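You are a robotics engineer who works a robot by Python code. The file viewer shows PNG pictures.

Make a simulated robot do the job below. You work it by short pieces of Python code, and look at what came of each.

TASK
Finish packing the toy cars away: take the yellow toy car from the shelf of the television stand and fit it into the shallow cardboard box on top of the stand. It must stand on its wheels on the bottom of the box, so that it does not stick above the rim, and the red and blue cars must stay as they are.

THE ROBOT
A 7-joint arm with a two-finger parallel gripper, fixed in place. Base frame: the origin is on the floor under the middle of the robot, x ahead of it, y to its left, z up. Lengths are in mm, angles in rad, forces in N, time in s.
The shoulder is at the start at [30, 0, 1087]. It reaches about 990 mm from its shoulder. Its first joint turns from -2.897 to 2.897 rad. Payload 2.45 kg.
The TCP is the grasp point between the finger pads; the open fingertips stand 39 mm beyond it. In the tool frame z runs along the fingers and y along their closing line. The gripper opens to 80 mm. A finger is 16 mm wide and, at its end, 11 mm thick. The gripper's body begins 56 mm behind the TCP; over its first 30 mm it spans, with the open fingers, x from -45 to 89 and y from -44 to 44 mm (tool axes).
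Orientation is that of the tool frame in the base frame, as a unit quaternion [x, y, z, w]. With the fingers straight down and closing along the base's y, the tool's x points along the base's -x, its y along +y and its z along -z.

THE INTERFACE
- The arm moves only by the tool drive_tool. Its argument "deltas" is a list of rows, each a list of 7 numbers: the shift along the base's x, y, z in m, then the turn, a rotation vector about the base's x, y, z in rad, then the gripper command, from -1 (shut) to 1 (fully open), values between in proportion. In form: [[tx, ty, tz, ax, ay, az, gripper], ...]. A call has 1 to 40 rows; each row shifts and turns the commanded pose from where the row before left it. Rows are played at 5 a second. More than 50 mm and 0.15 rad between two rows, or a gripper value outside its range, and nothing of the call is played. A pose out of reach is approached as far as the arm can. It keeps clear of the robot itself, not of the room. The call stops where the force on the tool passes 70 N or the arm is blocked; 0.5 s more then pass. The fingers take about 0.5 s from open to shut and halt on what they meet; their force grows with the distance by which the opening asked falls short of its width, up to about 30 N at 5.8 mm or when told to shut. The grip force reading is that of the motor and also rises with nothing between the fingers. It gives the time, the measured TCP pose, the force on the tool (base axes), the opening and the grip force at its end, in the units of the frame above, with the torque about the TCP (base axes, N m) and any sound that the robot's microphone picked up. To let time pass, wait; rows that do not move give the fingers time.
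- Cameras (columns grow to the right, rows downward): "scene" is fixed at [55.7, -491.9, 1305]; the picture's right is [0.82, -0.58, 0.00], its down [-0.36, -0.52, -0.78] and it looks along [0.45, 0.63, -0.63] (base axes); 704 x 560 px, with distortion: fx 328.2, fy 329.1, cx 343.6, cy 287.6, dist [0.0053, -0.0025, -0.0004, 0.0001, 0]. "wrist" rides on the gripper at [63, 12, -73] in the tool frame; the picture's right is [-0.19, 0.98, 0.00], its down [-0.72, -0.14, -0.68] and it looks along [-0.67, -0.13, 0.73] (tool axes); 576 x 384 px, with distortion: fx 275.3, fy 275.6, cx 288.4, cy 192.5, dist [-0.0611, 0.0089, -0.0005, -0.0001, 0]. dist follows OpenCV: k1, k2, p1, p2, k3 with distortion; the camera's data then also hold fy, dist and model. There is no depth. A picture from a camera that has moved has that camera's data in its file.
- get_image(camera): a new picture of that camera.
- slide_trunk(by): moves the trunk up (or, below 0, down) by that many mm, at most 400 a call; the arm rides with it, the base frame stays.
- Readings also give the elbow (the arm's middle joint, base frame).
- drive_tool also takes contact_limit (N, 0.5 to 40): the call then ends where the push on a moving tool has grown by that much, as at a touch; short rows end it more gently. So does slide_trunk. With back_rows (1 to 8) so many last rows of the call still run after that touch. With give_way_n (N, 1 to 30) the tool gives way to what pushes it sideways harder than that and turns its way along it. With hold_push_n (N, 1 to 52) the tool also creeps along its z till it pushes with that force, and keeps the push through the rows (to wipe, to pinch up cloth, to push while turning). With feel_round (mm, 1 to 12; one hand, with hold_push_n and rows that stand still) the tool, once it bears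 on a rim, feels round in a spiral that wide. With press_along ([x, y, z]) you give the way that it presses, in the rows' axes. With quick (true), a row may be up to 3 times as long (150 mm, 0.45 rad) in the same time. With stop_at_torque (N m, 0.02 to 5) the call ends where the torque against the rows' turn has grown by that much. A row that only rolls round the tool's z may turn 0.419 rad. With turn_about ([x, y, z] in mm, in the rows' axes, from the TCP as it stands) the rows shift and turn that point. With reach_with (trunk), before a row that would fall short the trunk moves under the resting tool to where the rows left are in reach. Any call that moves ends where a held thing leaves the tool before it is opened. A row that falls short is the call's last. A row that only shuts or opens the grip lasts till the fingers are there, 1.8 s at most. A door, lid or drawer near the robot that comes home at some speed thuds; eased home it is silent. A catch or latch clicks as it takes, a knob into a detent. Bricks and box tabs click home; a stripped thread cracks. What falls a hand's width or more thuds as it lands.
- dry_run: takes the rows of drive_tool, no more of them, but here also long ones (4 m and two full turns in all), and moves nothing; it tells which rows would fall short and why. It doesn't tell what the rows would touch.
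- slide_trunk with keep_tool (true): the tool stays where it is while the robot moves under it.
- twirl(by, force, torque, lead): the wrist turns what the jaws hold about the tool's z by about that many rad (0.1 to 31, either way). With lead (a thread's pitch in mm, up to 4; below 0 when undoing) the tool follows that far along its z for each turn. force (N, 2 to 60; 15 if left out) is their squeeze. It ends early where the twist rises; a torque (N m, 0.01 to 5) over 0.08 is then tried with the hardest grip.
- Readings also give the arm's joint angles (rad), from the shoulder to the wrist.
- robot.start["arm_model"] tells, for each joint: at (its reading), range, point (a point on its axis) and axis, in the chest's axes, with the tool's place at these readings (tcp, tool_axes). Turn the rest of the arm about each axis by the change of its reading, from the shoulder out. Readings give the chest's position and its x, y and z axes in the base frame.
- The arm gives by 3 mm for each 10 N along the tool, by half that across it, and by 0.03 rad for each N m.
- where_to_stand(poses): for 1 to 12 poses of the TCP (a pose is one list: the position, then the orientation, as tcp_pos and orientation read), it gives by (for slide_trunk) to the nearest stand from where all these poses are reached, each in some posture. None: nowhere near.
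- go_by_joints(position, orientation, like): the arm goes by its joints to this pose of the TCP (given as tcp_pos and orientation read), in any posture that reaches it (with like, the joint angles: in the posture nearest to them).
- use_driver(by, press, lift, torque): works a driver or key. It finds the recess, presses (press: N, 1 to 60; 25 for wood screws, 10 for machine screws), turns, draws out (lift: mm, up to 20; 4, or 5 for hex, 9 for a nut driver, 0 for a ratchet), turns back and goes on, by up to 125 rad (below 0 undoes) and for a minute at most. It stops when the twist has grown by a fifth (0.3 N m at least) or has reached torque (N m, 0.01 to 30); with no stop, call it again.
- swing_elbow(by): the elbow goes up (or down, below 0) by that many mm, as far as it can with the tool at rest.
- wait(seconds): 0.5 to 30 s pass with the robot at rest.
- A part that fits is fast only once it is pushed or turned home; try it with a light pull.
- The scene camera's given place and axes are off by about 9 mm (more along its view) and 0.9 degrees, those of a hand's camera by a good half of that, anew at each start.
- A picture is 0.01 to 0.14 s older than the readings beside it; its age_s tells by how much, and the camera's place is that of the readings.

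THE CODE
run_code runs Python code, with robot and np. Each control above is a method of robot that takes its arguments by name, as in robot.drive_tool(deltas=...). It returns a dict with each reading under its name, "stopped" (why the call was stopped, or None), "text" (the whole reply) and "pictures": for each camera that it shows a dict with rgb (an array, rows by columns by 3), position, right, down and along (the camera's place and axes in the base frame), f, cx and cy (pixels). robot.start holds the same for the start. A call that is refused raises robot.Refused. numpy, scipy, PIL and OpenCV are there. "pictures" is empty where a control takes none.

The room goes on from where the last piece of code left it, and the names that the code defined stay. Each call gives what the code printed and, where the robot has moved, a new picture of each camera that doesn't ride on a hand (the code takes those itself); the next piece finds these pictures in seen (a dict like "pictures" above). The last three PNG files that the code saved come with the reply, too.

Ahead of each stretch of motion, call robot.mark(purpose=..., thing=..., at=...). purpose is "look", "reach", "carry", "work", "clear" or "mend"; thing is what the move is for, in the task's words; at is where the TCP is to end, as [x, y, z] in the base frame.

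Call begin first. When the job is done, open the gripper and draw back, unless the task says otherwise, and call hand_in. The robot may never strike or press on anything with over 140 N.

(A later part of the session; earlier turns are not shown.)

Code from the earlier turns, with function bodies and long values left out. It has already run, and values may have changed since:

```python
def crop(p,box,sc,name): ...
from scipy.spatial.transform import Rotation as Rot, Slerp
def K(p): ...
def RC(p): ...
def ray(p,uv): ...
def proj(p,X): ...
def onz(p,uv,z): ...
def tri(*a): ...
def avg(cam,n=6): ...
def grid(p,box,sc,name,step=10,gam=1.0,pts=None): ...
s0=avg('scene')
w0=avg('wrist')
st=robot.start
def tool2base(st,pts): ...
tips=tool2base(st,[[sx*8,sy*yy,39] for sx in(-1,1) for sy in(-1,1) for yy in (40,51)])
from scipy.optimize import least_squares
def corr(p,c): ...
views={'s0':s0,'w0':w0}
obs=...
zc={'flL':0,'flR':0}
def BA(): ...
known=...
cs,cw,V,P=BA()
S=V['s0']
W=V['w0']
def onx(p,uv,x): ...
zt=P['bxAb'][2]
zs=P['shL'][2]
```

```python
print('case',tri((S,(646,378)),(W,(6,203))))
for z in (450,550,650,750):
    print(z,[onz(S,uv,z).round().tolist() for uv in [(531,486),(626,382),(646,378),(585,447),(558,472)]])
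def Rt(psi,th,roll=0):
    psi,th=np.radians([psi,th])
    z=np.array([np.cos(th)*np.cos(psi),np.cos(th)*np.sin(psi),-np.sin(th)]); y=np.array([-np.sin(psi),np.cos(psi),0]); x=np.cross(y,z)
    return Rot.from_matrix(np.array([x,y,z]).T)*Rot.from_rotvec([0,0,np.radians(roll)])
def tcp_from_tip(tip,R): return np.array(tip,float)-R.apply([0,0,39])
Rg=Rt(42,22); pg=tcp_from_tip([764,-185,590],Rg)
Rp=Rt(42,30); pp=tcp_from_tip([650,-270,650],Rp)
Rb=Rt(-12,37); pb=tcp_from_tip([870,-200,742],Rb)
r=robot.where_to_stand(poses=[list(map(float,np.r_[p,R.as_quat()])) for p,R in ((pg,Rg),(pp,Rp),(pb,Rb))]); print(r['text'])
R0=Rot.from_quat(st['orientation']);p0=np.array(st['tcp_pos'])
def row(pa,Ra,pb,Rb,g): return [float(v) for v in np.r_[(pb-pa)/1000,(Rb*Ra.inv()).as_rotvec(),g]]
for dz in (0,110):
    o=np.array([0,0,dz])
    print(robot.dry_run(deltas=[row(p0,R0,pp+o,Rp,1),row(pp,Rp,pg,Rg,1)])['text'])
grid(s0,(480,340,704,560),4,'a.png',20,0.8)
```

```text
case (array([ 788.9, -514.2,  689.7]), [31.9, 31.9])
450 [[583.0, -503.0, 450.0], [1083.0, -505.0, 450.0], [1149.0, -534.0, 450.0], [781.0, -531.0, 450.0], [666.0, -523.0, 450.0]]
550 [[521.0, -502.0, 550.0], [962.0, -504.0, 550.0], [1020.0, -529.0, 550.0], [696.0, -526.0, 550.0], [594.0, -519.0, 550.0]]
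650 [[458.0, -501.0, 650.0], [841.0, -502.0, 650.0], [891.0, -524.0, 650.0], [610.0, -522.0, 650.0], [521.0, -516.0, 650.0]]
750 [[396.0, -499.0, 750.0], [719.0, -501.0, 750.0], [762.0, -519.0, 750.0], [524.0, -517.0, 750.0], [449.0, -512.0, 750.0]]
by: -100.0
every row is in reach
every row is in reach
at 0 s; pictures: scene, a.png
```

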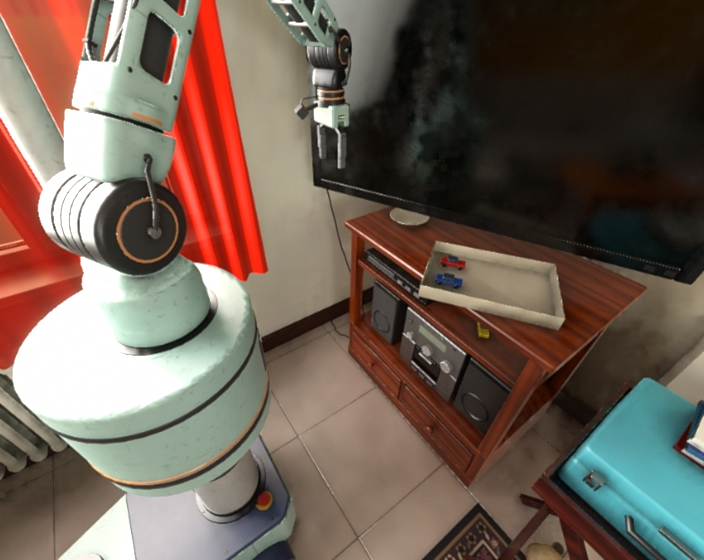

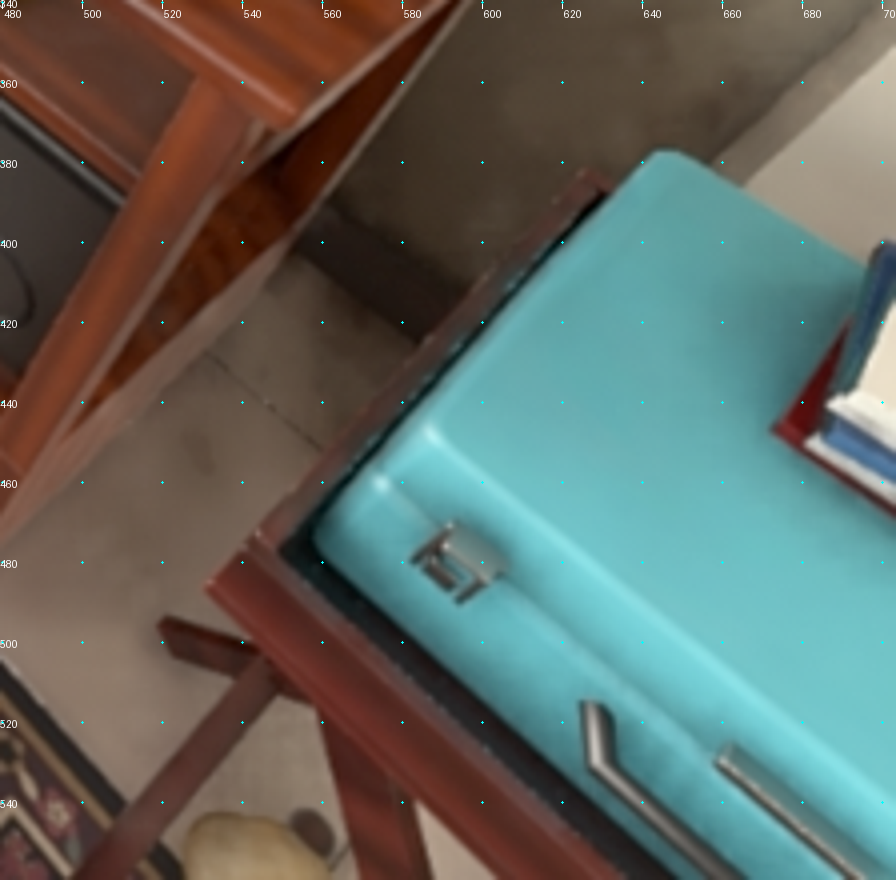

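```python
from scipy.interpolate import CubicSpline, PchipInterpolator
def gcmd(mm): return mm/40.-1
def plan(wps,step=35,rstep=0.09,ease=True):
    # wps: list of (tcp,R,grip) starting with the present pose
    ps=np.array([w[0] for w in wps],float); Rs=Rot.concatenate([w[1] for w in wps]); gs=[w[2] for w in wps]
    d=[max(np.linalg.norm(ps[i+1]-ps[i])/step,(Rs[i+1]*Rs[i].inv()).magnitude()/rstep,1e-3) for i in range(len(ps)-1)]
    t=np.r_[0,np.cumsum(d)]; T=t[-1]
    sp=PchipInterpolator(t,ps); sl=Slerp(t,Rs)
    n=int(np.ceil(T))+(3 if ease else 0)
    v=np.array([min(1,(i+.7)/3,(n-i-.3)/3) if ease else 1 for i in range(n)]); u=np.clip(np.r_[0,np.cumsum(v)]/v.sum()*T,0,T)
    poses=[(sp(a),sl(a)) for a in u]
    rows=[row(*poses[i],*poses[i+1],np.interp(u[i+1],t,gs)) for i in range(n)]
    return rows,poses
def cur(r): return np.array(r['tcp_pos'],float),Rot.from_quat(r['orientation'])
def show(r):
    p,R=cur(r); z=R.apply([0,0,1]);y=R.apply([0,1,0])
    print(r['text']); print('tip',(p+39*z).round(1),'psi',np.degrees(np.arctan2(z[1],z[0])).round(2),'th',np.degrees(-np.arcsin(z[2])).round(2),'roll',np.degrees(np.arcsin(y[2])).round(2))
R1=Rt(38,42); p1=tcp_from_tip([615,-262,680],R1)
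Rm=Slerp([0,1],Rot.concatenate([R0,R1]))(0.55)
rows,poses=plan([(p0-[0,0,100],R0,1),(np.array([520,-90,865]),Rm,0.8),(p1,R1,gcmd(64))])
print(len(rows)); print(np.array([p+R.apply([0,0,39]) for p,R in poses]).round()[::2])
robot.mark(purpose='reach',thing='yellow toy car',at=[float(v) for v in p1])
r=robot.slide_trunk(by=-100); print(r['tcp_pos'],r['stopped'])
rows,poses=plan([(*cur(r),1),(np.array([520,-90,865]),Rm,0.8),(p1,R1,gcmd(64))])
d=robot.dry_run(deltas=rows)['text'];print(d)
if 'every row is in reach' in d:
    r=robot.drive_tool(deltas=rows); show(r); r1=r
    w1=avg('wrist');s1=avg('scene')
    grid(w1,(0,0,576,384),2,'a.png',40,0.7); grid(s1,(400,220,600,400),6,'b.png',20,0.8)
```

```text
21
[[ 528.  247.  899.]
 [ 528.  218.  898.]
 [ 528.  153.  892.]
 [ 529.   88.  881.]
 [ 531.   26.  866.]
 [ 533.  -32.  848.]
 [ 536.  -86.  828.]
 [ 546. -137.  802.]
 [ 565. -184.  765.]
 [ 591. -228.  721.]
 [ 612. -257.  686.]]
[530.1, 246.0, 937.1] None
every row is in reach
time: 6.6
tcp_pos: [589.5, -279.7, 704.5]
orientation: [-0.296, 0.864, 0.133, 0.385]
wrist_force: [-0.2, 0.3, 0.1]
wrist_torque: [0.0, 0.0, 0.04]
finger_gap: 65.9
finger_force: 0.0
joint angles: [1.213, 1.229, 0.745, 1.623, 0.354, 0.426, -1.897]
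elbow: [190.0, -355.1, 1097.3]
joints allow a turn about the tool's z of: [5.411, -2.269]
trunk travel left (down, up): [-16.0, 524.0]
chest position: [0.2, 0.6, 986.7]
chest axes: [[1.0, -0.0001, -0.0002], [0.0001, 1.0, 0.0], [0.0002, 0.0, 1.0]]
tip [ 612.4 -261.8  678.4] psi 37.97 th 41.93 roll 0.11
at 7 s; pictures: scene, a.png, b.png
```

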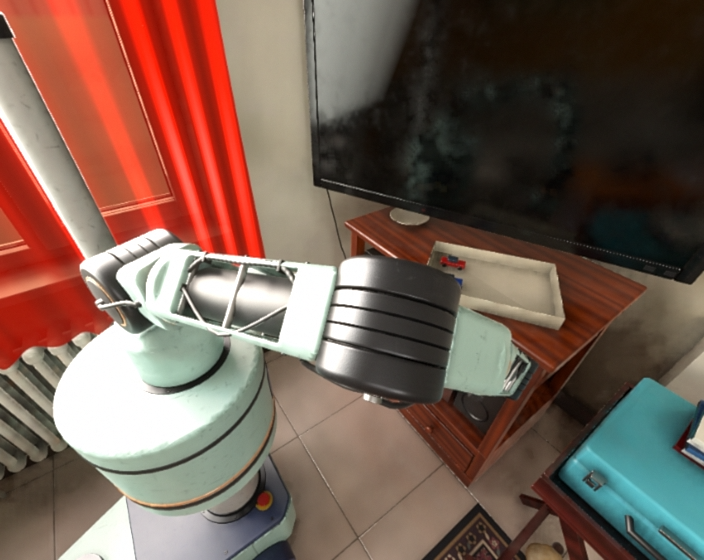

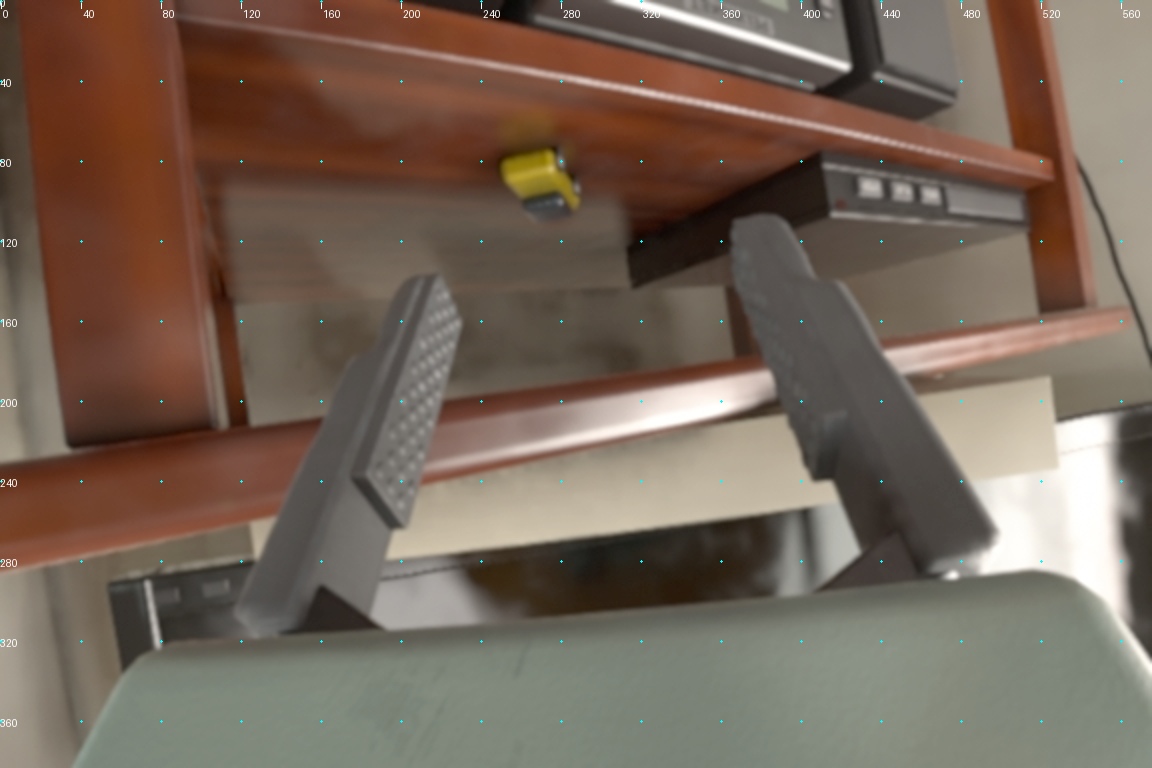

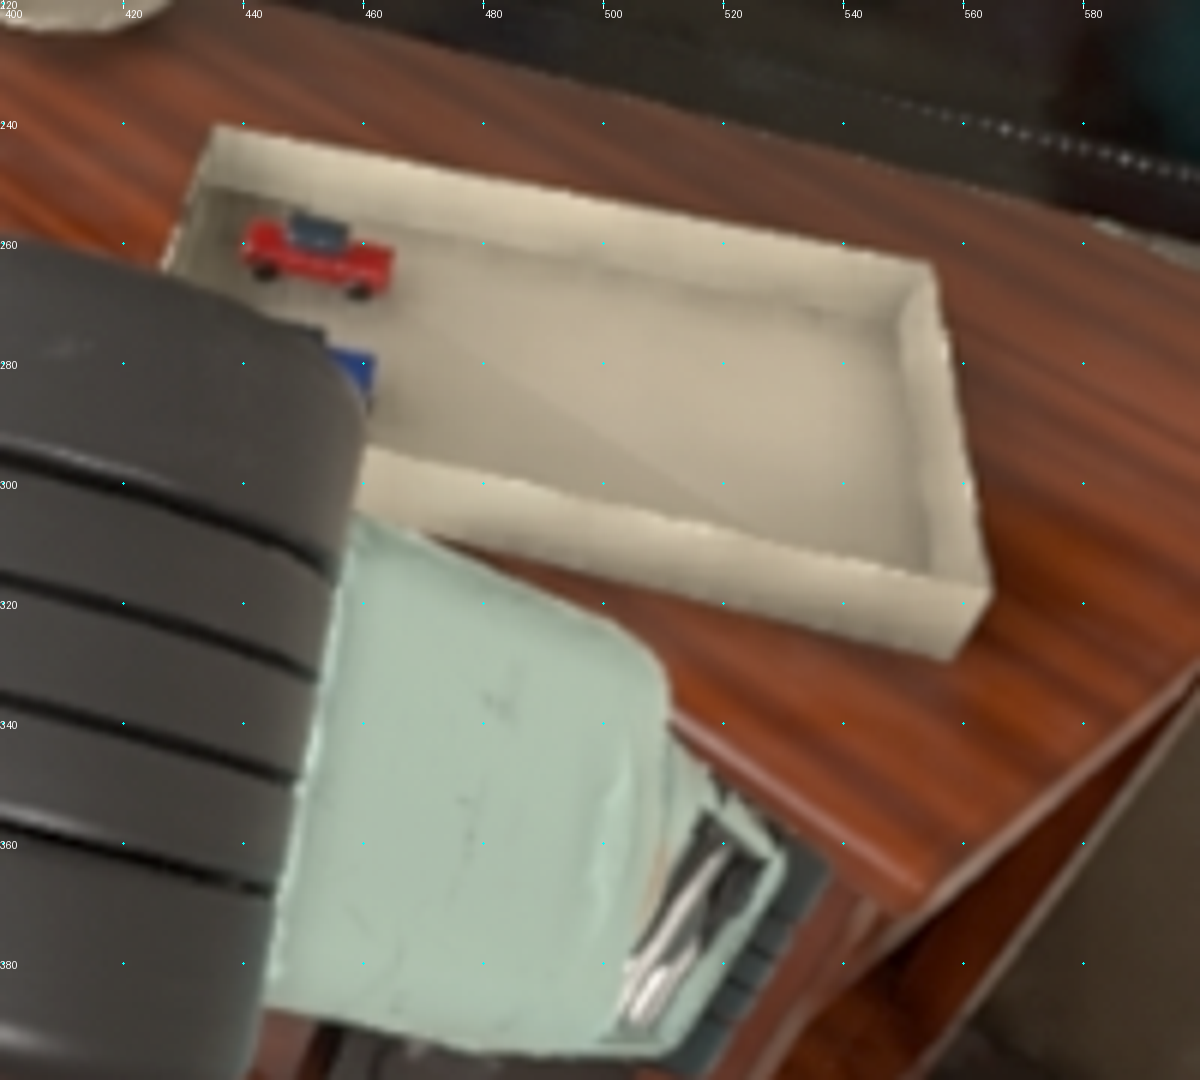

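```python
grid(w1,(240,62,300,118),16,'a.png',5,0.7)
grid(w1,(395,60,575,245),6,'b.png',10,0.7)
grid(w1,(0,0,240,300),4,'c.png',20,0.7)
print(w1['position'])
```

```text
[ 506.2 -329.5  706.5]
at 7 s; pictures: a.png, b.png, c.png
```

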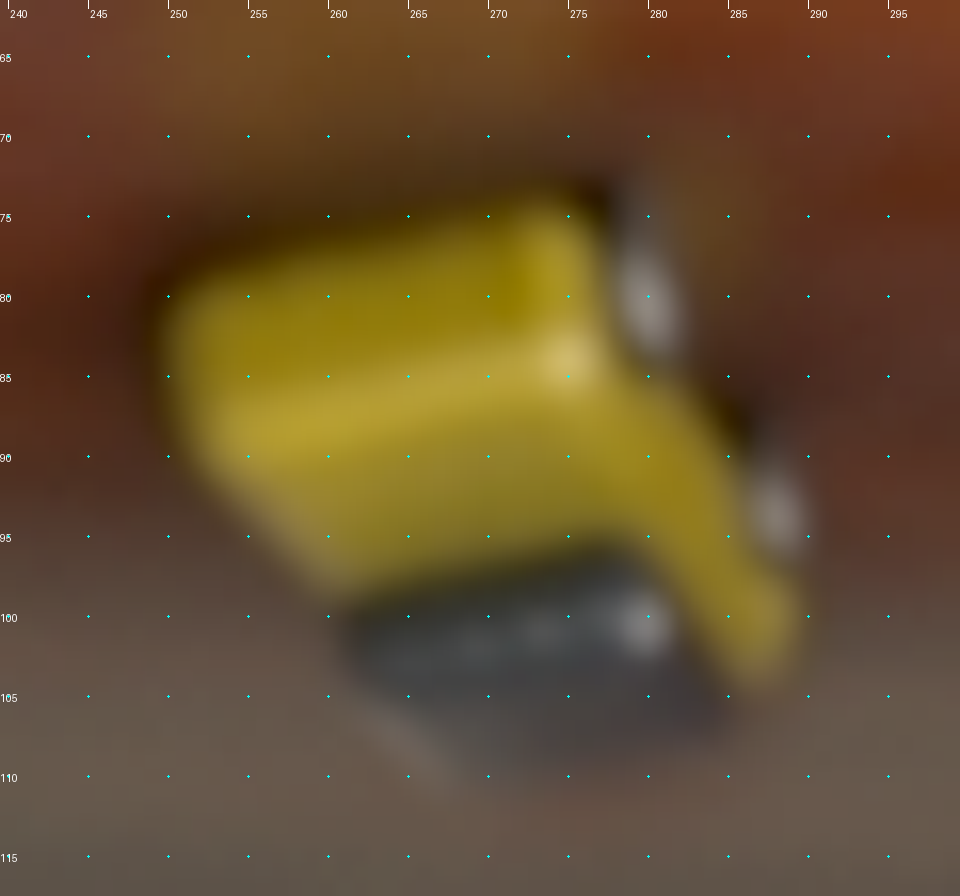

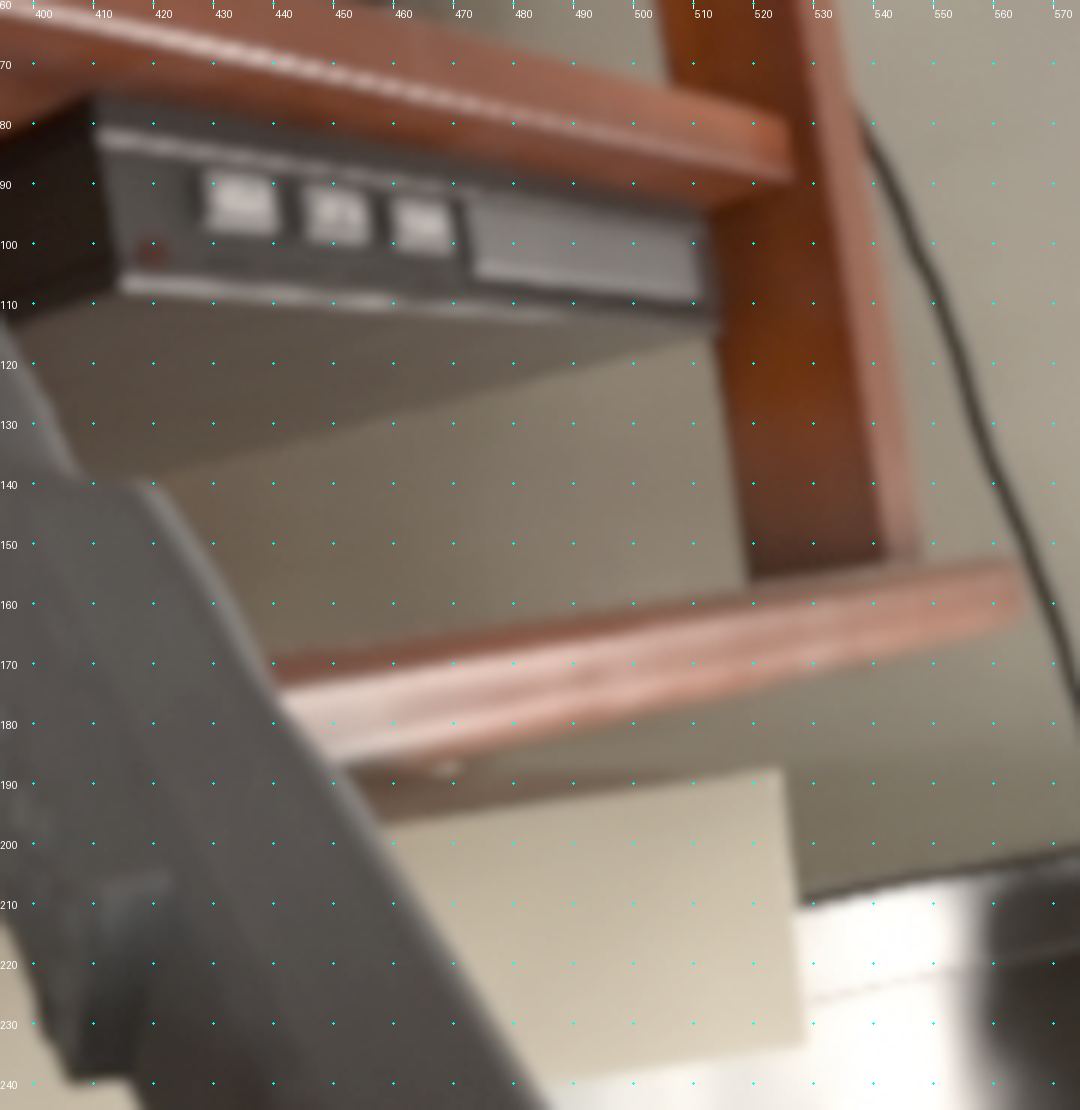

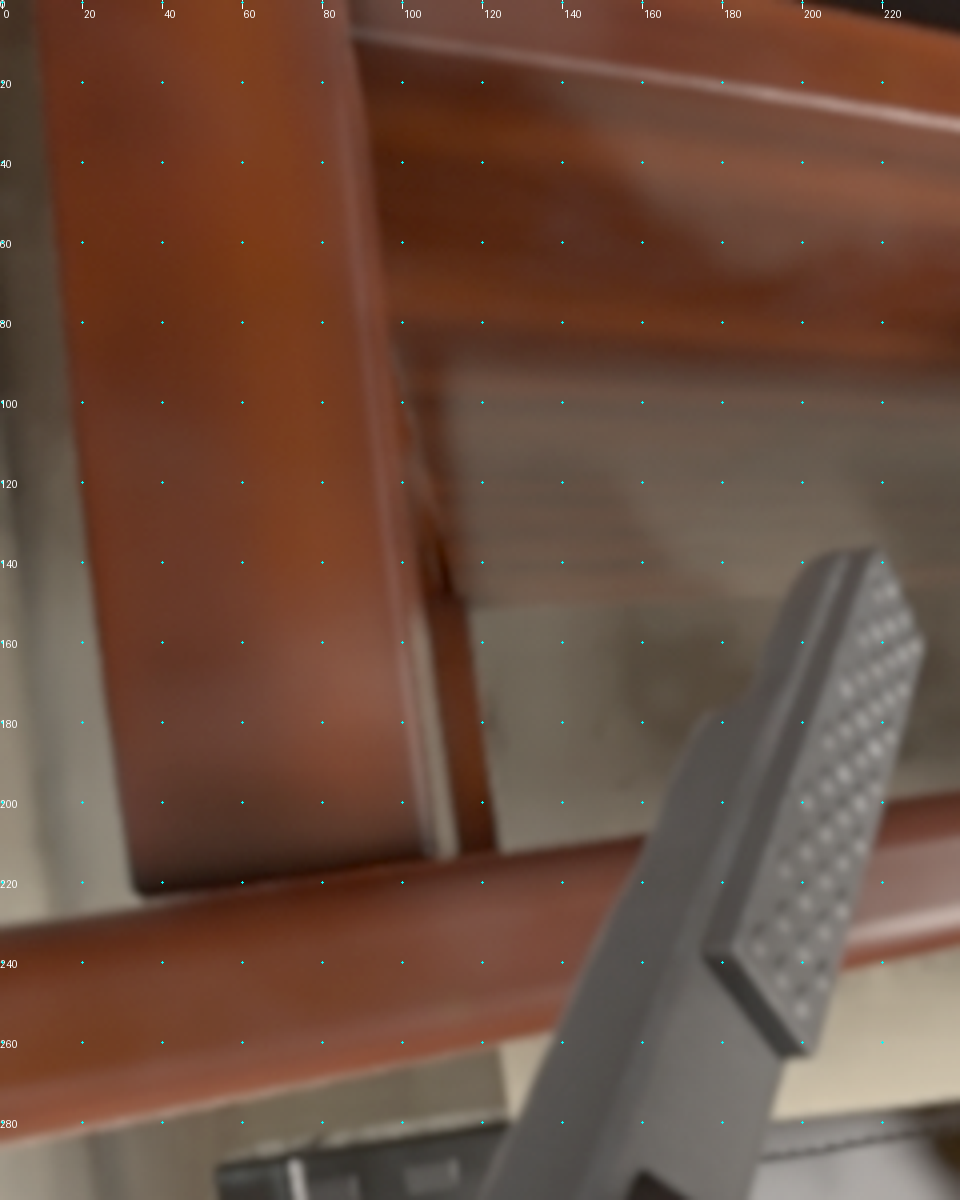

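```python
views['w1']=w1
obs['bxA']['w1']=(529,233.5); obs['bxAb']['w1']=(524.8,187.2); obs['shL']['w1']=(526.3,89)
obs['b1']['w1']=(464.7,97.5); obs['b2']['w1']=(450.6,95.5); obs['topLb']['w1']=(564,152.5)
obs['b3']={'w0':(204,125),'w1':(434.7,93.3)}
obs['bxB']['w1']=(126.8,283.5)
obs['carFL']={'s0':(479.6,334),'w1':(275,84)}
obs['carFR']={'s0':(488,335),'w1':(253,89)}
obs['dvd']={'s0':(425,305),'w1':(409.5,74.5)}
cs,cw,V,P=BA()
S=V['s0'];W1=V['w1']
def line_y(a):
    # line parallel to y: x,z from rays in several views
    A=[];b=[]
    for p,uv in a:
        o,d=ray(p,uv); n=np.array([d[2],-d[0]]);n/=np.linalg.norm(n);A.append(n);b.append(n@o[[0,2]])
    x=np.linalg.lstsq(np.array(A),np.array(b),rcond=None)[0];return x.round(1),(np.array(A)@x-b).round(1)
print('shelf edge',line_y([(S,(403,295)),(S,(470,348.5)),(S,(514,383.5)),(W1,(100,9.5)),(W1,(220,27.5)),(W1,(440,70.3))]))
print('top low edge',line_y([(S,(477,321)),(S,(528.5,358.5)),(W1,(0,231.5)),(W1,(140,210.5)),(W1,(235,197.5)),(W1,(440,168.7))]))
print('top up edge',line_y([(S,(471,308.5)),(S,(555,367.5)),(W1,(0,286)),(W1,(124,261)),(W1,(235,236.5))]))
print('post',onx(W1,(105,200),678),onx(W1,(30,200),678))
for z in (584,586,588): print('wheels',onz(W1,(279.8,78.5),z).round(1),onz(W1,(287.8,91.5),z).round(1))
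```

```text
scene [-3.5  4.5 -1.5] [-0.66  0.02 -0.51] wrist [-3.4 -0.8 -4.5] [-0.1   0.02 -0.22] cost 7.375399870822632
knobL [658.5 164.3 133.2] [[-0.0, 0.0], [-0.0, 0.0]]
knobR [ 659.9 -185.4  126.5] [[0.6, -0.2], [0.1, -0.6]]
bxA [590.7 -69.  766.1] [[0.3, 0.1], [0.1, 0.1], [0.1, -0.0]]
bxAb [589.8 -70.1 728.9] [[-0.5, -0.5], [-0.2, -0.7], [-0.3, 0.0]]
bxB [ 778.7 -346.7  765.2] [[0.1, 0.7], [-0.2, 0.5], [0.2, -0.1]]
spk1 [733.5 271.5 258.3] [[-0.6, 0.2], [-0.1, 0.3]]
spk2 [739.4 136.2 238. ] [[-0.3, 0.1], [-0.0, 0.2]]
flL [684.4 359.   -0. ] [[0.4, -0.1], [0.1, -0.2]]
flR [ 6.827e+02 -3.827e+02  3.000e-01] [[0.2, 0.0], [0.2, -0.2]]
shL [692.5 323.7 578.7] [[0.1, -0.1], [0.0, -0.0], [0.0, -0.0]]
k1 [719.1  35.9 404.7] [[0.1, -0.1], [0.0, -0.1]]
k2 [716.5 -49.5 400.9] [[-0.1, 0.0], [-0.0, 0.1]]
k3 [ 719.7 -134.8  399.3] [[0.1, -0.0], [0.0, -0.0]]
b1 [706.8 109.9 604.3] [[-0.1, -0.4], [-0.2, 0.6], [0.2, -0.4]]
b2 [706.9  70.3 604.2] [[0.3, -0.2], [-0.1, 0.6], [0.3, -0.3]]
topLb [663.4 376.7 708. ] [[-0.2, 0.7], [0.1, 0.1], [-0.1, 0.2]]
b3 [707.3  30.5 604.1] [[-0.1, 0.6], [0.2, -0.2]]
carFL [ 741.2 -193.7  597.3] [[-0.2, -0.0], [-0.1, 0.0]]
carFR [ 759.5 -209.8  596.2] [[0.0, 0.0], [0.0, -0.0]]
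dvd [716.6  -5.7 578.9] [[-0.2, 0.1], [-0.1, 0.1]]
known s0 [-0.1  0.1]
known s0 [ 0.1 -0.1]
known w0 [ 0.1 -1.7]
known w0 [-0.1  0.8]
known w0 [-0.5 -0. ]
known w0 [-0.3  0.3]
shelf edge (array([689.6, 581.6]), array([ 0.4, -0.2, -0.3, -0.1, -0.3,  0.4]))
top low edge (array([666.6, 705. ]), array([ 0.5, -0.5,  0.3, -0.3, -0.1,  0. ]))
top up edge (array([666.3, 728.8]), array([ 0.3, -0.3,  0.1,  0.3, -0.3]))
post [ 678.         -346.57444667  696.48329883] [ 678.         -378.54274169  692.11763249]
wheels [ 755.7 -178.   584. ] [ 788.4 -148.8  584. ]
wheels [ 751.6 -180.6  586. ] [ 783.7 -151.9  586. ]
wheels [ 747.4 -183.2  588. ] [ 779.  -154.9  588. ]
at 7 s; pictures: none, as the robot has not moved
```

```python
def ony(p,uv,y):
    o,d=ray(p,uv); return o+d*(y-o[1])/d[1]
def b2t(X): return R0.inv().apply(X-p0).round(1)
for n,uv in dict(bot=(302.3,119.3),left=(296,112.5),top=(302,106),right=(308.5,112.5)).items(): print('cam near face',n,b2t(ony(S,uv,p0[1]+2)))
for n,uv in dict(left=(293.8,109.3),top=(299.8,103)).items(): print('cam far face',n,b2t(ony(S,uv,p0[1]+25)))
for n,uv in dict(a=(332.5,128),b=(348.5,125.5),c=(348.5,103.5),d=(332.5,105)).items(): print('housing',n,b2t(ony(S,uv,p0[1]-44)))
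def axdist(uv):
    o,d=ray(S,uv); t=((p0-o)[:2]@d[:2])/(d[:2]@d[:2]); X=o+t*d; return round(np.linalg.norm((X-p0)[:2]),1),round(X[2]-p0[2],1)
for uv in [(316.5,100),(344.3,100),(316.3,88),(343.5,88),(313,84),(312,76),(313,68),(343,85),(345,78),(349,72),(307,52),(352,48)]: print(uv,axdist(uv))
grid(s0,(285,20,375,135),9,'a.png',10,0.6)
am=st['arm_model']
def fk(q):
    R=np.eye(3);t=np.zeros(3);pts=[];axs=[]
    for i in range(7):
        a=np.array(am['axis'][i]);a=a/np.linalg.norm(a);c=np.array(am['point'][i])
        pts.append(R@c+t);axs.append(R@a)
        Ri=Rot.from_rotvec(a*(q[i]-am['at'][i])).as_matrix(); t=R@(c-Ri@c)+t; R=R@Ri
    return R@np.array(am['tcp'])+t,R@np.array(am['tool_axes']).T,np.array(pts),np.array(axs)
def ik(p,R,q0,ch):
    def f(q):
        a,b,_,_=fk(q); return np.r_[a+ch-p,300*(Rot.from_matrix(b)*R.inv()).as_rotvec(),0.5*(q-q0)]
    return least_squares(f,q0).x
ch=np.array(r1['chest position']);q1=np.array(r1['joint angles'])
print(fk(q1)[0]+ch)
Rg=Rt(42,22); pg=tcp_from_tip([768,-186,592],Rg)
q=ik(pg,Rg,q1,ch);print(q.round(2)); a=fk(q);print((a[2]+ch).round(),a[3].round(2))
```

```text
cam near face bot [ 76.5   2.1 -73.8]
cam near face left [ 91.5   2.2 -89.7]
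cam near face top [  75.     2.2 -101.1]
cam near face right [ 59.    2.2 -86. ]
cam far face left [ 84.7  25.2 -91.5]
cam far face top [  67.8   25.2 -102.7]
housing a [ 23.  -43.9 -57.5]
housing b [-23.1 -43.9 -56.7]
housing c [ -22.2  -43.8 -103.6]
housing d [  22.1  -43.8 -105.2]
(316.5, 100) (np.float64(32.0), np.float64(106.3))
(344.3, 100) (np.float64(33.6), np.float64(106.4))
(316.3, 88) (np.float64(31.3), np.float64(130.6))
(343.5, 88) (np.float64(31.6), np.float64(130.7))
(313, 84) (np.float64(38.5), np.float64(138.6))
(312, 76) (np.float64(40.0), np.float64(154.1))
(313, 68) (np.float64(36.9), np.float64(169.1))
(343, 85) (np.float64(30.4), np.float64(136.7))
(345, 78) (np.float64(34.9), np.float64(150.4))
(349, 72) (np.float64(43.8), np.float64(161.9))
(307, 52) (np.float64(48.4), np.float64(198.1))
(352, 48) (np.float64(49.5), np.float64(205.6))
[ 589.23150824 -279.26747688  705.59077721]
[ 0.93  1.75  0.93  0.95  0.41  0.68 -2.1 ]
[[  30.    0.  814.]
 [  30.    0.  987.]
 [ 101.  -96.  966.]
 [ 291. -298.  893.]
 [ 394. -336.  831.]
 [ 601. -337.  683.]
 [ 649. -293.  657.]] [[ 0.    0.   -1.  ]
 [ 0.8   0.6   0.  ]
 [ 0.59 -0.79 -0.17]
 [ 0.57  0.25  0.79]
 [ 0.81 -0.   -0.58]
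 [ 0.58 -0.16  0.8 ]
 [ 0.69  0.62 -0.37]]
at 7 s; pictures: a.png
```

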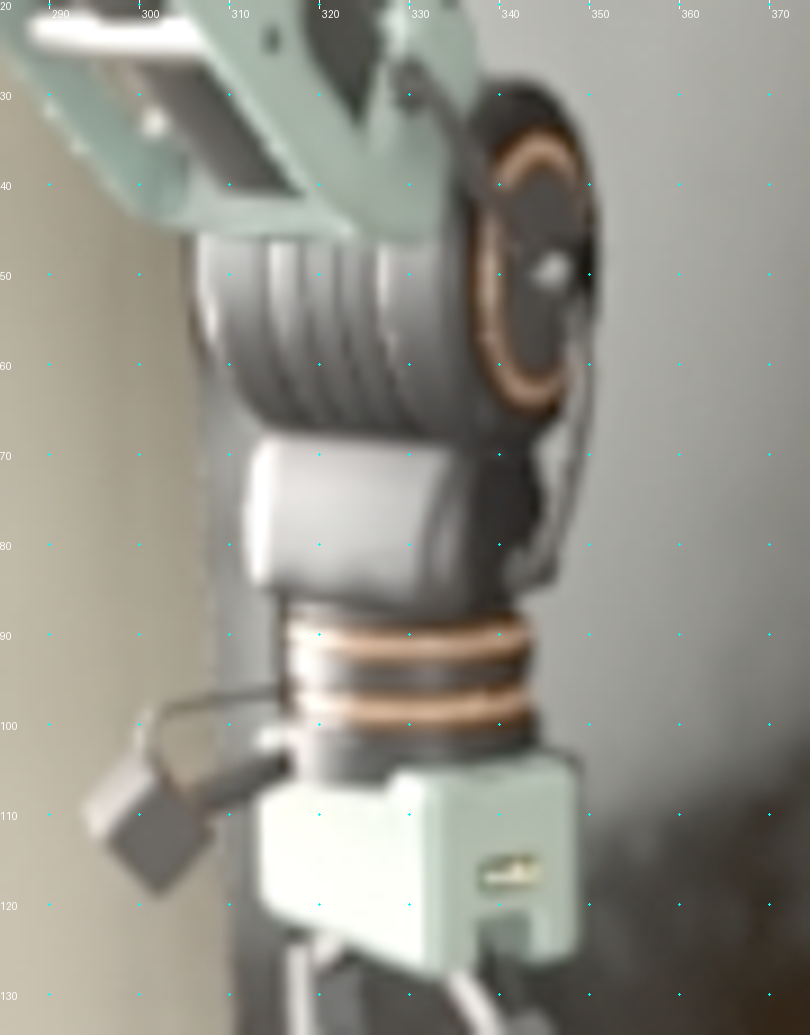

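```python
def boxpts(x,y,z,s=4):
    g=np.array(np.meshgrid(*[np.linspace(a,b,max(2,int(abs(b-a)/s)+1)) for a,b in (x,y,z)])).reshape(3,-1).T
    m=np.zeros(len(g),bool)
    for i,(a,b) in enumerate((x,y,z)): m|=np.isclose(g[:,i],a)|np.isclose(g[:,i],b)
    return g[m]
def cyl(r,z0,z1): return np.array([[r*np.cos(a),r*np.sin(a),z] for a in np.linspace(0,2*np.pi,48) for z in np.linspace(z0,z1,10)])
def hand(gap):
    c=np.array([(75,-71),(91,-90),(73,-104),(57,-86),(55,-80),(75,-71)],float)
    cam=np.array([[*(c[i]+t*(c[i+1]-c[i]))] for i in range(5) for t in np.linspace(0,1,6)])
    rs=np.random.default_rng(0).normal(size=(1500,3));rs/=np.linalg.norm(rs,axis=1)[:,None]
    return dict(fing=np.r_[boxpts((-8,8),(gap/2,gap/2+13),(-56,39)),boxpts((-8,8),(-gap/2-13,-gap/2),(-56,39))],
      hous=boxpts((-45,23),(-44,44),(-105,-56)),ring=cyl(33,-135,-105),link=cyl(42,-170,-135),j6=rs*53+[0,0,-204],
      cam=np.array([[x,y,z] for x,z in cam for y in np.linspace(-2,29,6)]))
def sdbox(X,lo,hi):
    lo=np.array(lo,float);hi=np.array(hi,float);q=np.maximum(lo-X,X-hi); return np.linalg.norm(np.maximum(q,0),axis=1)+np.minimum(q.max(1),0)
A_=P['bxA'];B_=P['bxB'];C_=onz(S,(555,263.5),765.6);D_=onz(S,(435.5,240.3),765.6)
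eu=(B_-A_);eu[2]=0;LU=np.linalg.norm(eu);eu/=LU;ev=np.array([-eu[1],eu[0],0])
def tobox(X): X=np.atleast_2d(X); return np.c_[(X-A_)@eu,(X-A_)@ev,X[:,2]]
def frombox(u,v,z): X=A_+u*eu+v*ev; X[2]=z; return X
print(LU,tobox(np.array([C_,D_])).round(),np.degrees(np.arctan2(eu[1],eu[0])))
LV=tobox(np.array([C_,D_]))[:,1].mean()
print('blue',tobox(np.array([onz(S,uv,746) for uv in [(435,278),(437,273.3),(462,278.5),(460.5,284)]])).round())
print('red',tobox(np.array([onz(S,uv,746) for uv in [(440,261),(442,256),(465,260.5),(464,266)]])).round())
tv0=np.array([631,531.]);tvd=np.array([800.5-649.6,145.6-505.9]);tvd/=np.linalg.norm(tvd);tvn=np.array([-tvd[1],tvd[0]])
def obst(X):
    Bx=tobox(X); T=np.c_[(X[:,:2]-tv0)@tvd,(X[:,:2]-tv0)@tvn,X[:,2]]
    return dict(top=sdbox(X,(665,-402,705),(1130,378,729)),shelf=sdbox(X,(689,-380,558),(1100,350,581.3)),post=sdbox(X,(679,-383,0),(728,-346,705)),
     floor=sdbox(Bx,(0,0,729),(LU,LV,732)),
     wall=np.min([sdbox(Bx,(0,0,729),(LU,3,766)),sdbox(Bx,(0,LV-3,729),(LU,LV,766)),sdbox(Bx,(0,0,729),(3,LV,766)),sdbox(Bx,(LU-3,0,729),(LU,LV,766))],0),
     cars=np.minimum(sdbox(Bx,(28,52,730),(105,90,757)),sdbox(Bx,(28,142,730),(105,180,757))),
     tv=sdbox(T,(0,0,815),(1200,50,1600)))
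def clear(p,R,gap,lim=30):
    out=[]
    for k,X in hand(gap).items():
        for o,d in obst(p+R.apply(X)).items():
            if d.min()<lim: out.append((k,o,round(float(d.min()),1)))
    return sorted(out,key=lambda a:a[2])
nose=np.array([749,-203,581.]);ax=np.array([np.cos(np.radians(42)),np.sin(np.radians(42)),0])
for dep in (24,30):
  for th in (18,20,22,24,26):
    R=Rt(42,th);print(dep,th,clear(tcp_from_tip(nose+dep*ax+[0,0,11],R),R,50))
```

```text
335.4432340721133 [[336. 233. 766.]
 [  3. 233. 766.]] -55.90197494432766
blue [[ 32.  69. 746.]
 [ 33.  93. 746.]
 [101.  94. 746.]
 [100.  68. 746.]]
red [[ 32. 156. 746.]
 [ 34. 184. 746.]
 [101. 186. 746.]
 [101. 156. 746.]]
24 18 [('fing', 'shelf', 3.1), ('cam', 'shelf', 16.1), ('link', 'post', 17.5), ('hous', 'shelf', 18.2), ('link', 'top', 20.8), ('hous', 'top', 25.7), ('j6', 'top', 26.7), ('ring', 'post', 27.1), ('hous', 'post', 30.0), ('ring', 'top', 30.0)]
24 20 [('fing', 'shelf', 3.2), ('link', 'top', 14.7), ('cam', 'shelf', 16.7), ('link', 'post', 17.5), ('j6', 'top', 21.2), ('hous', 'top', 21.5), ('hous', 'shelf', 21.6), ('ring', 'top', 24.2), ('ring', 'post', 27.5), ('j6', 'post', 29.2)]
24 22 [('fing', 'shelf', 3.3), ('link', 'top', 8.7), ('j6', 'top', 16.5), ('hous', 'top', 17.3), ('link', 'post', 17.5), ('cam', 'shelf', 17.5), ('ring', 'top', 18.4), ('hous', 'shelf', 25.0), ('j6', 'post', 27.1), ('ring', 'post', 28.1)]
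24 24 [('link', 'top', 2.8), ('fing', 'shelf', 3.4), ('j6', 'top', 11.8), ('ring', 'top', 12.9), ('hous', 'top', 13.3), ('link', 'post', 17.5), ('cam', 'shelf', 18.2), ('j6', 'post', 25.0), ('hous', 'shelf', 28.3), ('ring', 'post', 28.9)]
24 26 [('link', 'top', -2.3), ('fing', 'shelf', 3.5), ('ring', 'top', 7.5), ('j6', 'top', 8.2), ('hous', 'top', 9.4), ('link', 'post', 17.5), ('cam', 'shelf', 18.5), ('j6', 'post', 22.7), ('ring', 'post', 29.8)]
30 18 [('fing', 'shelf', 3.1), ('cam', 'shelf', 11.7), ('link', 'post', 17.5), ('hous', 'shelf', 18.2), ('link', 'top', 19.1), ('j6', 'top', 22.7), ('hous', 'top', 25.7), ('j6', 'post', 27.0), ('ring', 'top', 28.9), ('ring', 'post', 28.9)]
30 20 [('fing', 'shelf', 3.2), ('cam', 'shelf', 12.2), ('link', 'top', 12.8), ('j6', 'top', 17.3), ('link', 'post', 17.5), ('hous', 'top', 21.5), ('hous', 'shelf', 21.6), ('ring', 'top', 23.2), ('j6', 'post', 25.2), ('ring', 'post', 29.6)]
30 22 [('fing', 'shelf', 3.3), ('link', 'top', 6.6), ('j6', 'top', 12.1), ('cam', 'shelf', 13.0), ('hous', 'top', 17.3), ('ring', 'top', 17.5), ('link', 'post', 17.5), ('j6', 'post', 23.4), ('hous', 'shelf', 25.0)]
30 24 [('link', 'top', 1.0), ('fing', 'shelf', 3.4), ('j6', 'top', 7.4), ('ring', 'top', 12.2), ('hous', 'top', 13.3), ('cam', 'shelf', 13.7), ('link', 'post', 17.5), ('j6', 'post', 21.3), ('hous', 'shelf', 28.3)]
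30 26 [('link', 'top', -4.1), ('fing', 'shelf', 3.5), ('j6', 'top', 4.2), ('ring', 'top', 7.1), ('hous', 'top', 9.4), ('cam', 'shelf', 14.1), ('link', 'post', 17.5), ('j6', 'post', 19.1)]
at 7 s; pictures: none, as the robot has not moved
```

```python
Rg=Rt(42,21); tipg=nose+26*ax+[0,0,12]; pg=tcp_from_tip(tipg,Rg)
lat=np.array([-ax[1],ax[0],0])
cl=np.r_[boxpts((0,72),(-15,15),(5,25)),[[a+6.5*np.sin(t),s*15,6.5-6.5*np.cos(t)] for a in (15,58) for s in (-1,1) for t in np.linspace(-1,1,9)]]
car_t=Rg.inv().apply(nose+cl@np.array([ax,lat,[0,0,1]])-pg)
H=hand(50);H['car']=car_t
allp=np.concatenate([v[::3] if k not in('cam',) else v for k,v in H.items()])
res=[]
for psi in range(-56,50,8):
    R=Rt(psi,33);Q=R.apply(allp);best=(-99,)
    for u in range(180,310,8):
        for v in range(90,210,8):
            o=obst(Q+tcp_from_tip(frombox(u,v,745),R)); m=min(o[k].min() for k in('wall','cars','tv'))
            if m>best[0]: best=(round(m,1),psi,u,v)
    print(best)
R2=Rt(42,21); tip2=tipg-62*ax+[0,0,12]; p2=tcp_from_tip(tip2,R2)
Rm=Rt(41,27)
rows,poses=plan([(*cur(r1),gcmd(64)),(tcp_from_tip([680,-250,622],Rm),Rm,gcmd(58)),(p2,R2,gcmd(54))],step=22,rstep=0.07)
for p,R in poses: print((p+R.apply([0,0,39])).round(),clear(p,R,62,25))
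print(robot.dry_run(deltas=rows+[row(p2,R2,pg,Rg,0.35)])['text'])
```

```text
(np.float64(8.7), -56, 276, 170)
(np.float64(9.8), -48, 268, 122)
(np.float64(11.8), -40, 268, 146)
(np.float64(16.3), -32, 268, 162)
(np.float64(17.4), -24, 268, 170)
(np.float64(19.5), -16, 268, 162)
(np.float64(26.7), -8, 260, 154)
(np.float64(21.7), 0, 268, 162)
(np.float64(14.7), 8, 284, 162)
(np.float64(11.9), 16, 188, 170)
(np.float64(12.6), 24, 180, 106)
(np.float64(14.8), 32, 276, 106)
(np.float64(14.9), 40, 180, 114)
(np.float64(12.8), 48, 260, 106)
[ 612. -262.  678.] []
[ 615. -262.  675.] []
[ 623. -261.  666.] []
[ 635. -259.  654.] []
[ 650. -256.  642.] []
[ 664. -254.  631.] [('hous', 'top', 17.4)]
[ 679. -250.  622.] [('hous', 'top', 5.2)]
[ 695. -244.  615.] [('hous', 'top', 4.0), ('fing', 'post', 21.9), ('hous', 'post', 21.9)]
[ 709. -236.  609.] [('hous', 'top', 5.3), ('hous', 'post', 18.3), ('fing', 'post', 19.0), ('fing', 'shelf', 20.3)]
[ 718. -230.  606.] [('hous', 'top', 6.0), ('hous', 'post', 16.3), ('fing', 'shelf', 17.3), ('fing', 'post', 22.6)]
[ 722. -227.  605.] [('hous', 'top', 6.5), ('hous', 'post', 15.4), ('fing', 'shelf', 16.2), ('fing', 'post', 24.9)]
every row is in reach
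at 7 s; pictures: scene
```

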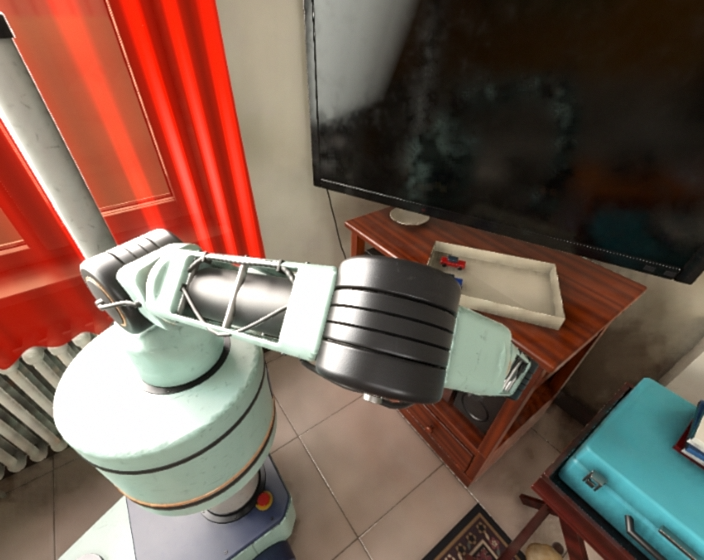

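```python
R2=Rt(42,19); tip2=tipg-58*ax+[0,0,9]; p2=tcp_from_tip(tip2,R2)
Rm=Rt(41,21)
rows,poses=plan([(*cur(r1),gcmd(64)),(tcp_from_tip([668,-250,614],Rm),Rm,gcmd(56)),(p2,R2,gcmd(52))],step=20,rstep=0.07)
for p,R in poses: print((p+R.apply([0,0,39])).round(),clear(p,R,60,22))
robot.mark(purpose='reach',thing='yellow toy car',at=[float(v) for v in p2])
r=robot.drive_tool(deltas=rows); show(r); r2=r
w2=avg('wrist');s2=avg('scene')
W2=corr(w2,cw)
def carw(a,l,h): return nose+a*ax+l*lat+[0,0,h]
cp=[carw(0,s*14,h) for s in(-1,1) for h in (5,17)]+[carw(a,s*15,0) for a in (15,58) for s in (-1,1)]
grid(w2,(0,0,576,384),2,'a.png',40,0.7); grid(w2,(220,70,370,180),7,'b.png',10,0.7,pts=proj(W2,cp)); print(W2['position'])
```

```text
[ 612. -262.  678.] []
[ 614. -262.  675.] []
[ 617. -261.  665.] []
[ 624. -259.  652.] []
[ 633. -257.  639.] []
[ 643. -255.  628.] []
[ 654. -253.  620.] []
[ 666. -250.  615.] []
[ 679. -247.  610.] [('fing', 'shelf', 20.9)]
[ 695. -240.  605.] [('fing', 'shelf', 16.5), ('hous', 'top', 21.0)]
[ 710. -232.  603.] [('fing', 'shelf', 13.9), ('hous', 'top', 17.3), ('hous', 'post', 20.2)]
[ 721. -227.  602.] [('fing', 'shelf', 13.2), ('hous', 'top', 14.2), ('hous', 'post', 16.9)]
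[ 725. -224.  602.] [('fing', 'shelf', 13.1), ('hous', 'top', 13.6), ('hous', 'post', 15.4)]
time: 9.4
tcp_pos: [698.9, -250.3, 616.7]
orientation: [-0.292, 0.762, 0.206, 0.54]
wrist_force: [0.0, 0.1, -0.6]
wrist_torque: [0.0, -0.04, 0.01]
finger_gap: 51.7
finger_force: 0.1
joint angles: [1.079, 1.749, 0.972, 1.054, 0.335, 0.71, -2.115]
elbow: [247.5, -334.2, 892.6]
joints allow a turn about the tool's z of: [5.411, -1.396]
trunk travel left (down, up): [-16.0, 524.0]
chest position: [0.3, 0.5, 986.7]
chest axes: [[1.0, -0.0001, -0.0003], [0.0001, 1.0, 0.0001], [0.0003, -0.0001, 1.0]]
tip [ 726.3 -225.8  603.8] psi 41.85 th 19.38 roll -0.08
[ 623.10543646 -305.21213531  578.68662036]
at 9 s; pictures: scene, a.png, b.png
```

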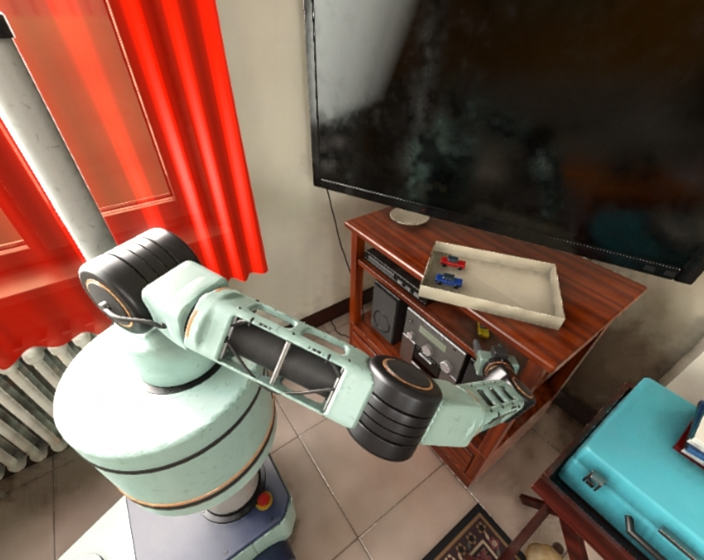

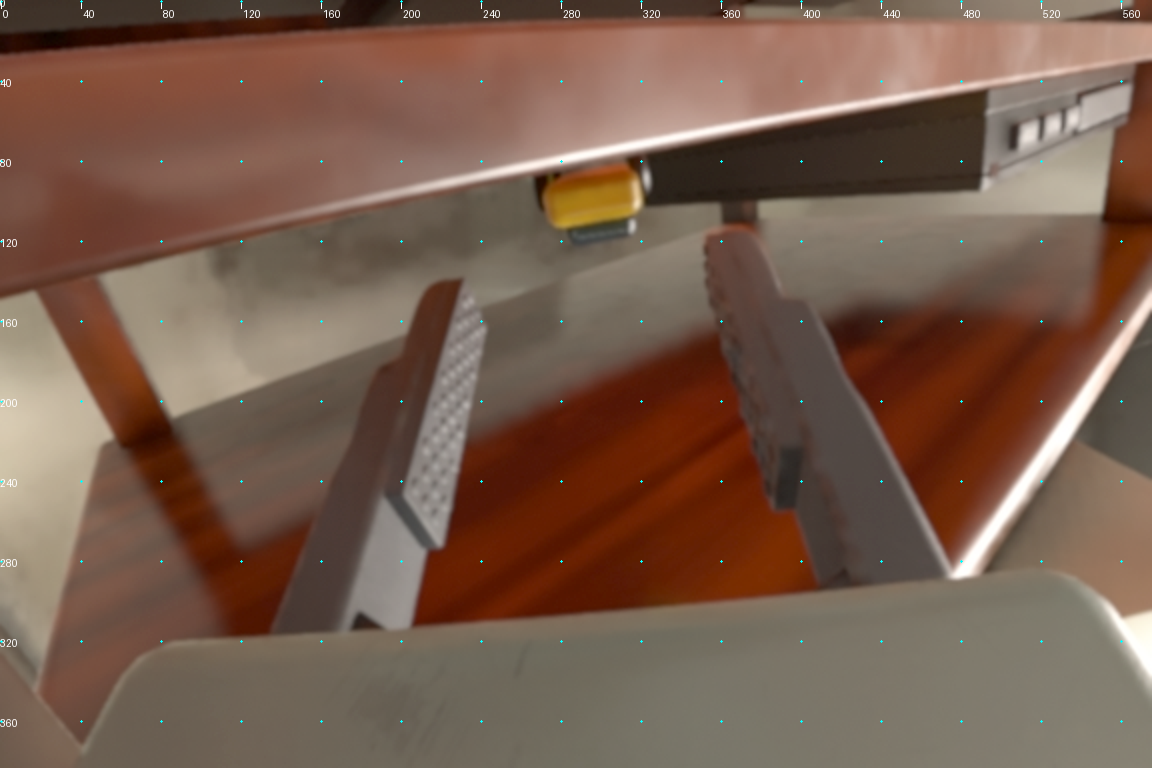

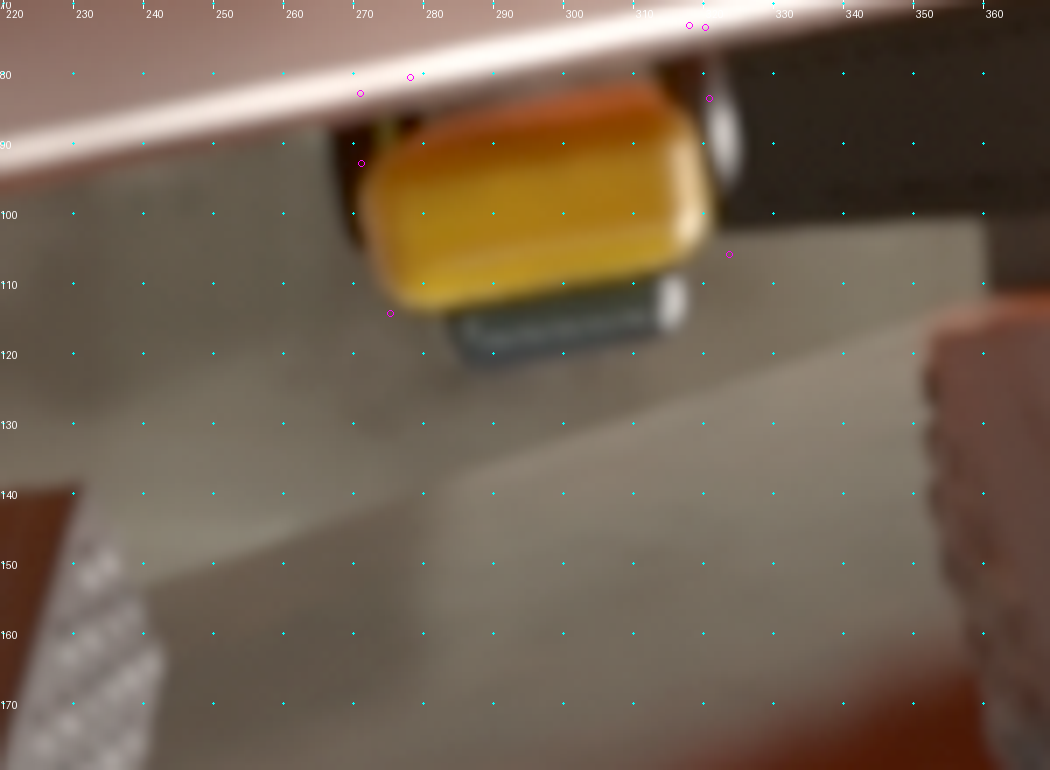

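```python
print('shelf edge',line_y([(S,(403,295)),(S,(470,348.5)),(W1,(100,9.5)),(W1,(220,27.5)),(W2,(220,97.3)),(W2,(265,88)),(W2,(340,73.5))]))
print('top low edge',line_y([(S,(477,321)),(W1,(140,210.5)),(W1,(235,197.5)),(W2,(475,287)),(W2,(520,225))]))
tipg=nose+25*ax-0.7*lat+[0,0,11.3]; pg=tcp_from_tip(tipg,Rg)
Rm=Rt(42,19.7)
rows,poses=plan([(*cur(r2),gcmd(52)),(tcp_from_tip(tipg-25*ax+[0,0,3.5],Rm),Rm,gcmd(52)),(pg,Rg,gcmd(52))],step=5,ease=False)
for p,R in poses[::3]: print((p+R.apply([0,0,39])).round(),clear(p,R,52,16))
robot.mark(purpose='reach',thing='yellow toy car',at=[float(v) for v in pg])
r=robot.drive_tool(deltas=rows,contact_limit=5); show(r); r3=r; print(tipg,r['stopped'])
w3=avg('wrist');s3=avg('scene');W3=corr(w3,cw)
grid(w3,(0,0,576,384),2,'a.png',40,0.7,pts=proj(W3,cp)); grid(s3,(440,290,560,410),8,'b.png',10,0.7)
```

```text
shelf edge (array([690.4, 580.8]), array([ 0.3, -0.3,  0.1, -0.1, -0.2, -0.1,  0.3]))
top low edge (array([664. , 705.7]), array([ 1.8, -1. , -0.7,  0.5,  0.8]))
[ 726. -226.  604.] [('hous', 'top', 10.9), ('hous', 'post', 14.0), ('fing', 'shelf', 14.9)]
[ 736. -216.  600.] [('fing', 'shelf', 10.7), ('hous', 'post', 14.5), ('hous', 'top', 14.9)]
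[ 747. -206.  596.] [('fing', 'shelf', 7.6), ('hous', 'post', 14.7)]
[ 757. -196.  594.] [('fing', 'shelf', 5.2)]
[ 768. -187.  592.] [('fing', 'shelf', 3.5), ('link', 'top', 10.9), ('cam', 'shelf', 15.9)]
time: 12.5
tcp_pos: [741.8, -209.8, 605.9]
orientation: [-0.297, 0.766, 0.203, 0.532]
wrist_force: [-0.8, 0.1, 0.2]
wrist_torque: [0.04, 0.0, -0.01]
finger_gap: 51.7
finger_force: 0.1
joint angles: [0.948, 1.778, 0.983, 0.942, 0.34, 0.688, -2.082]
elbow: [286.7, -299.6, 881.5]
joints allow a turn about the tool's z of: [5.411, -1.396]
trunk travel left (down, up): [-16.0, 524.0]
chest position: [0.4, 0.5, 986.7]
chest axes: [[1.0, -0.0001, -0.0004], [0.0001, 1.0, 0.0001], [0.0004, -0.0001, 1.0]]
tip [ 768.9 -185.3  592.2] psi 42.08 th 20.55 roll -0.29
[ 768.04701206 -186.79193622  592.3       ] None
at 12 s; pictures: scene, a.png, b.png
```

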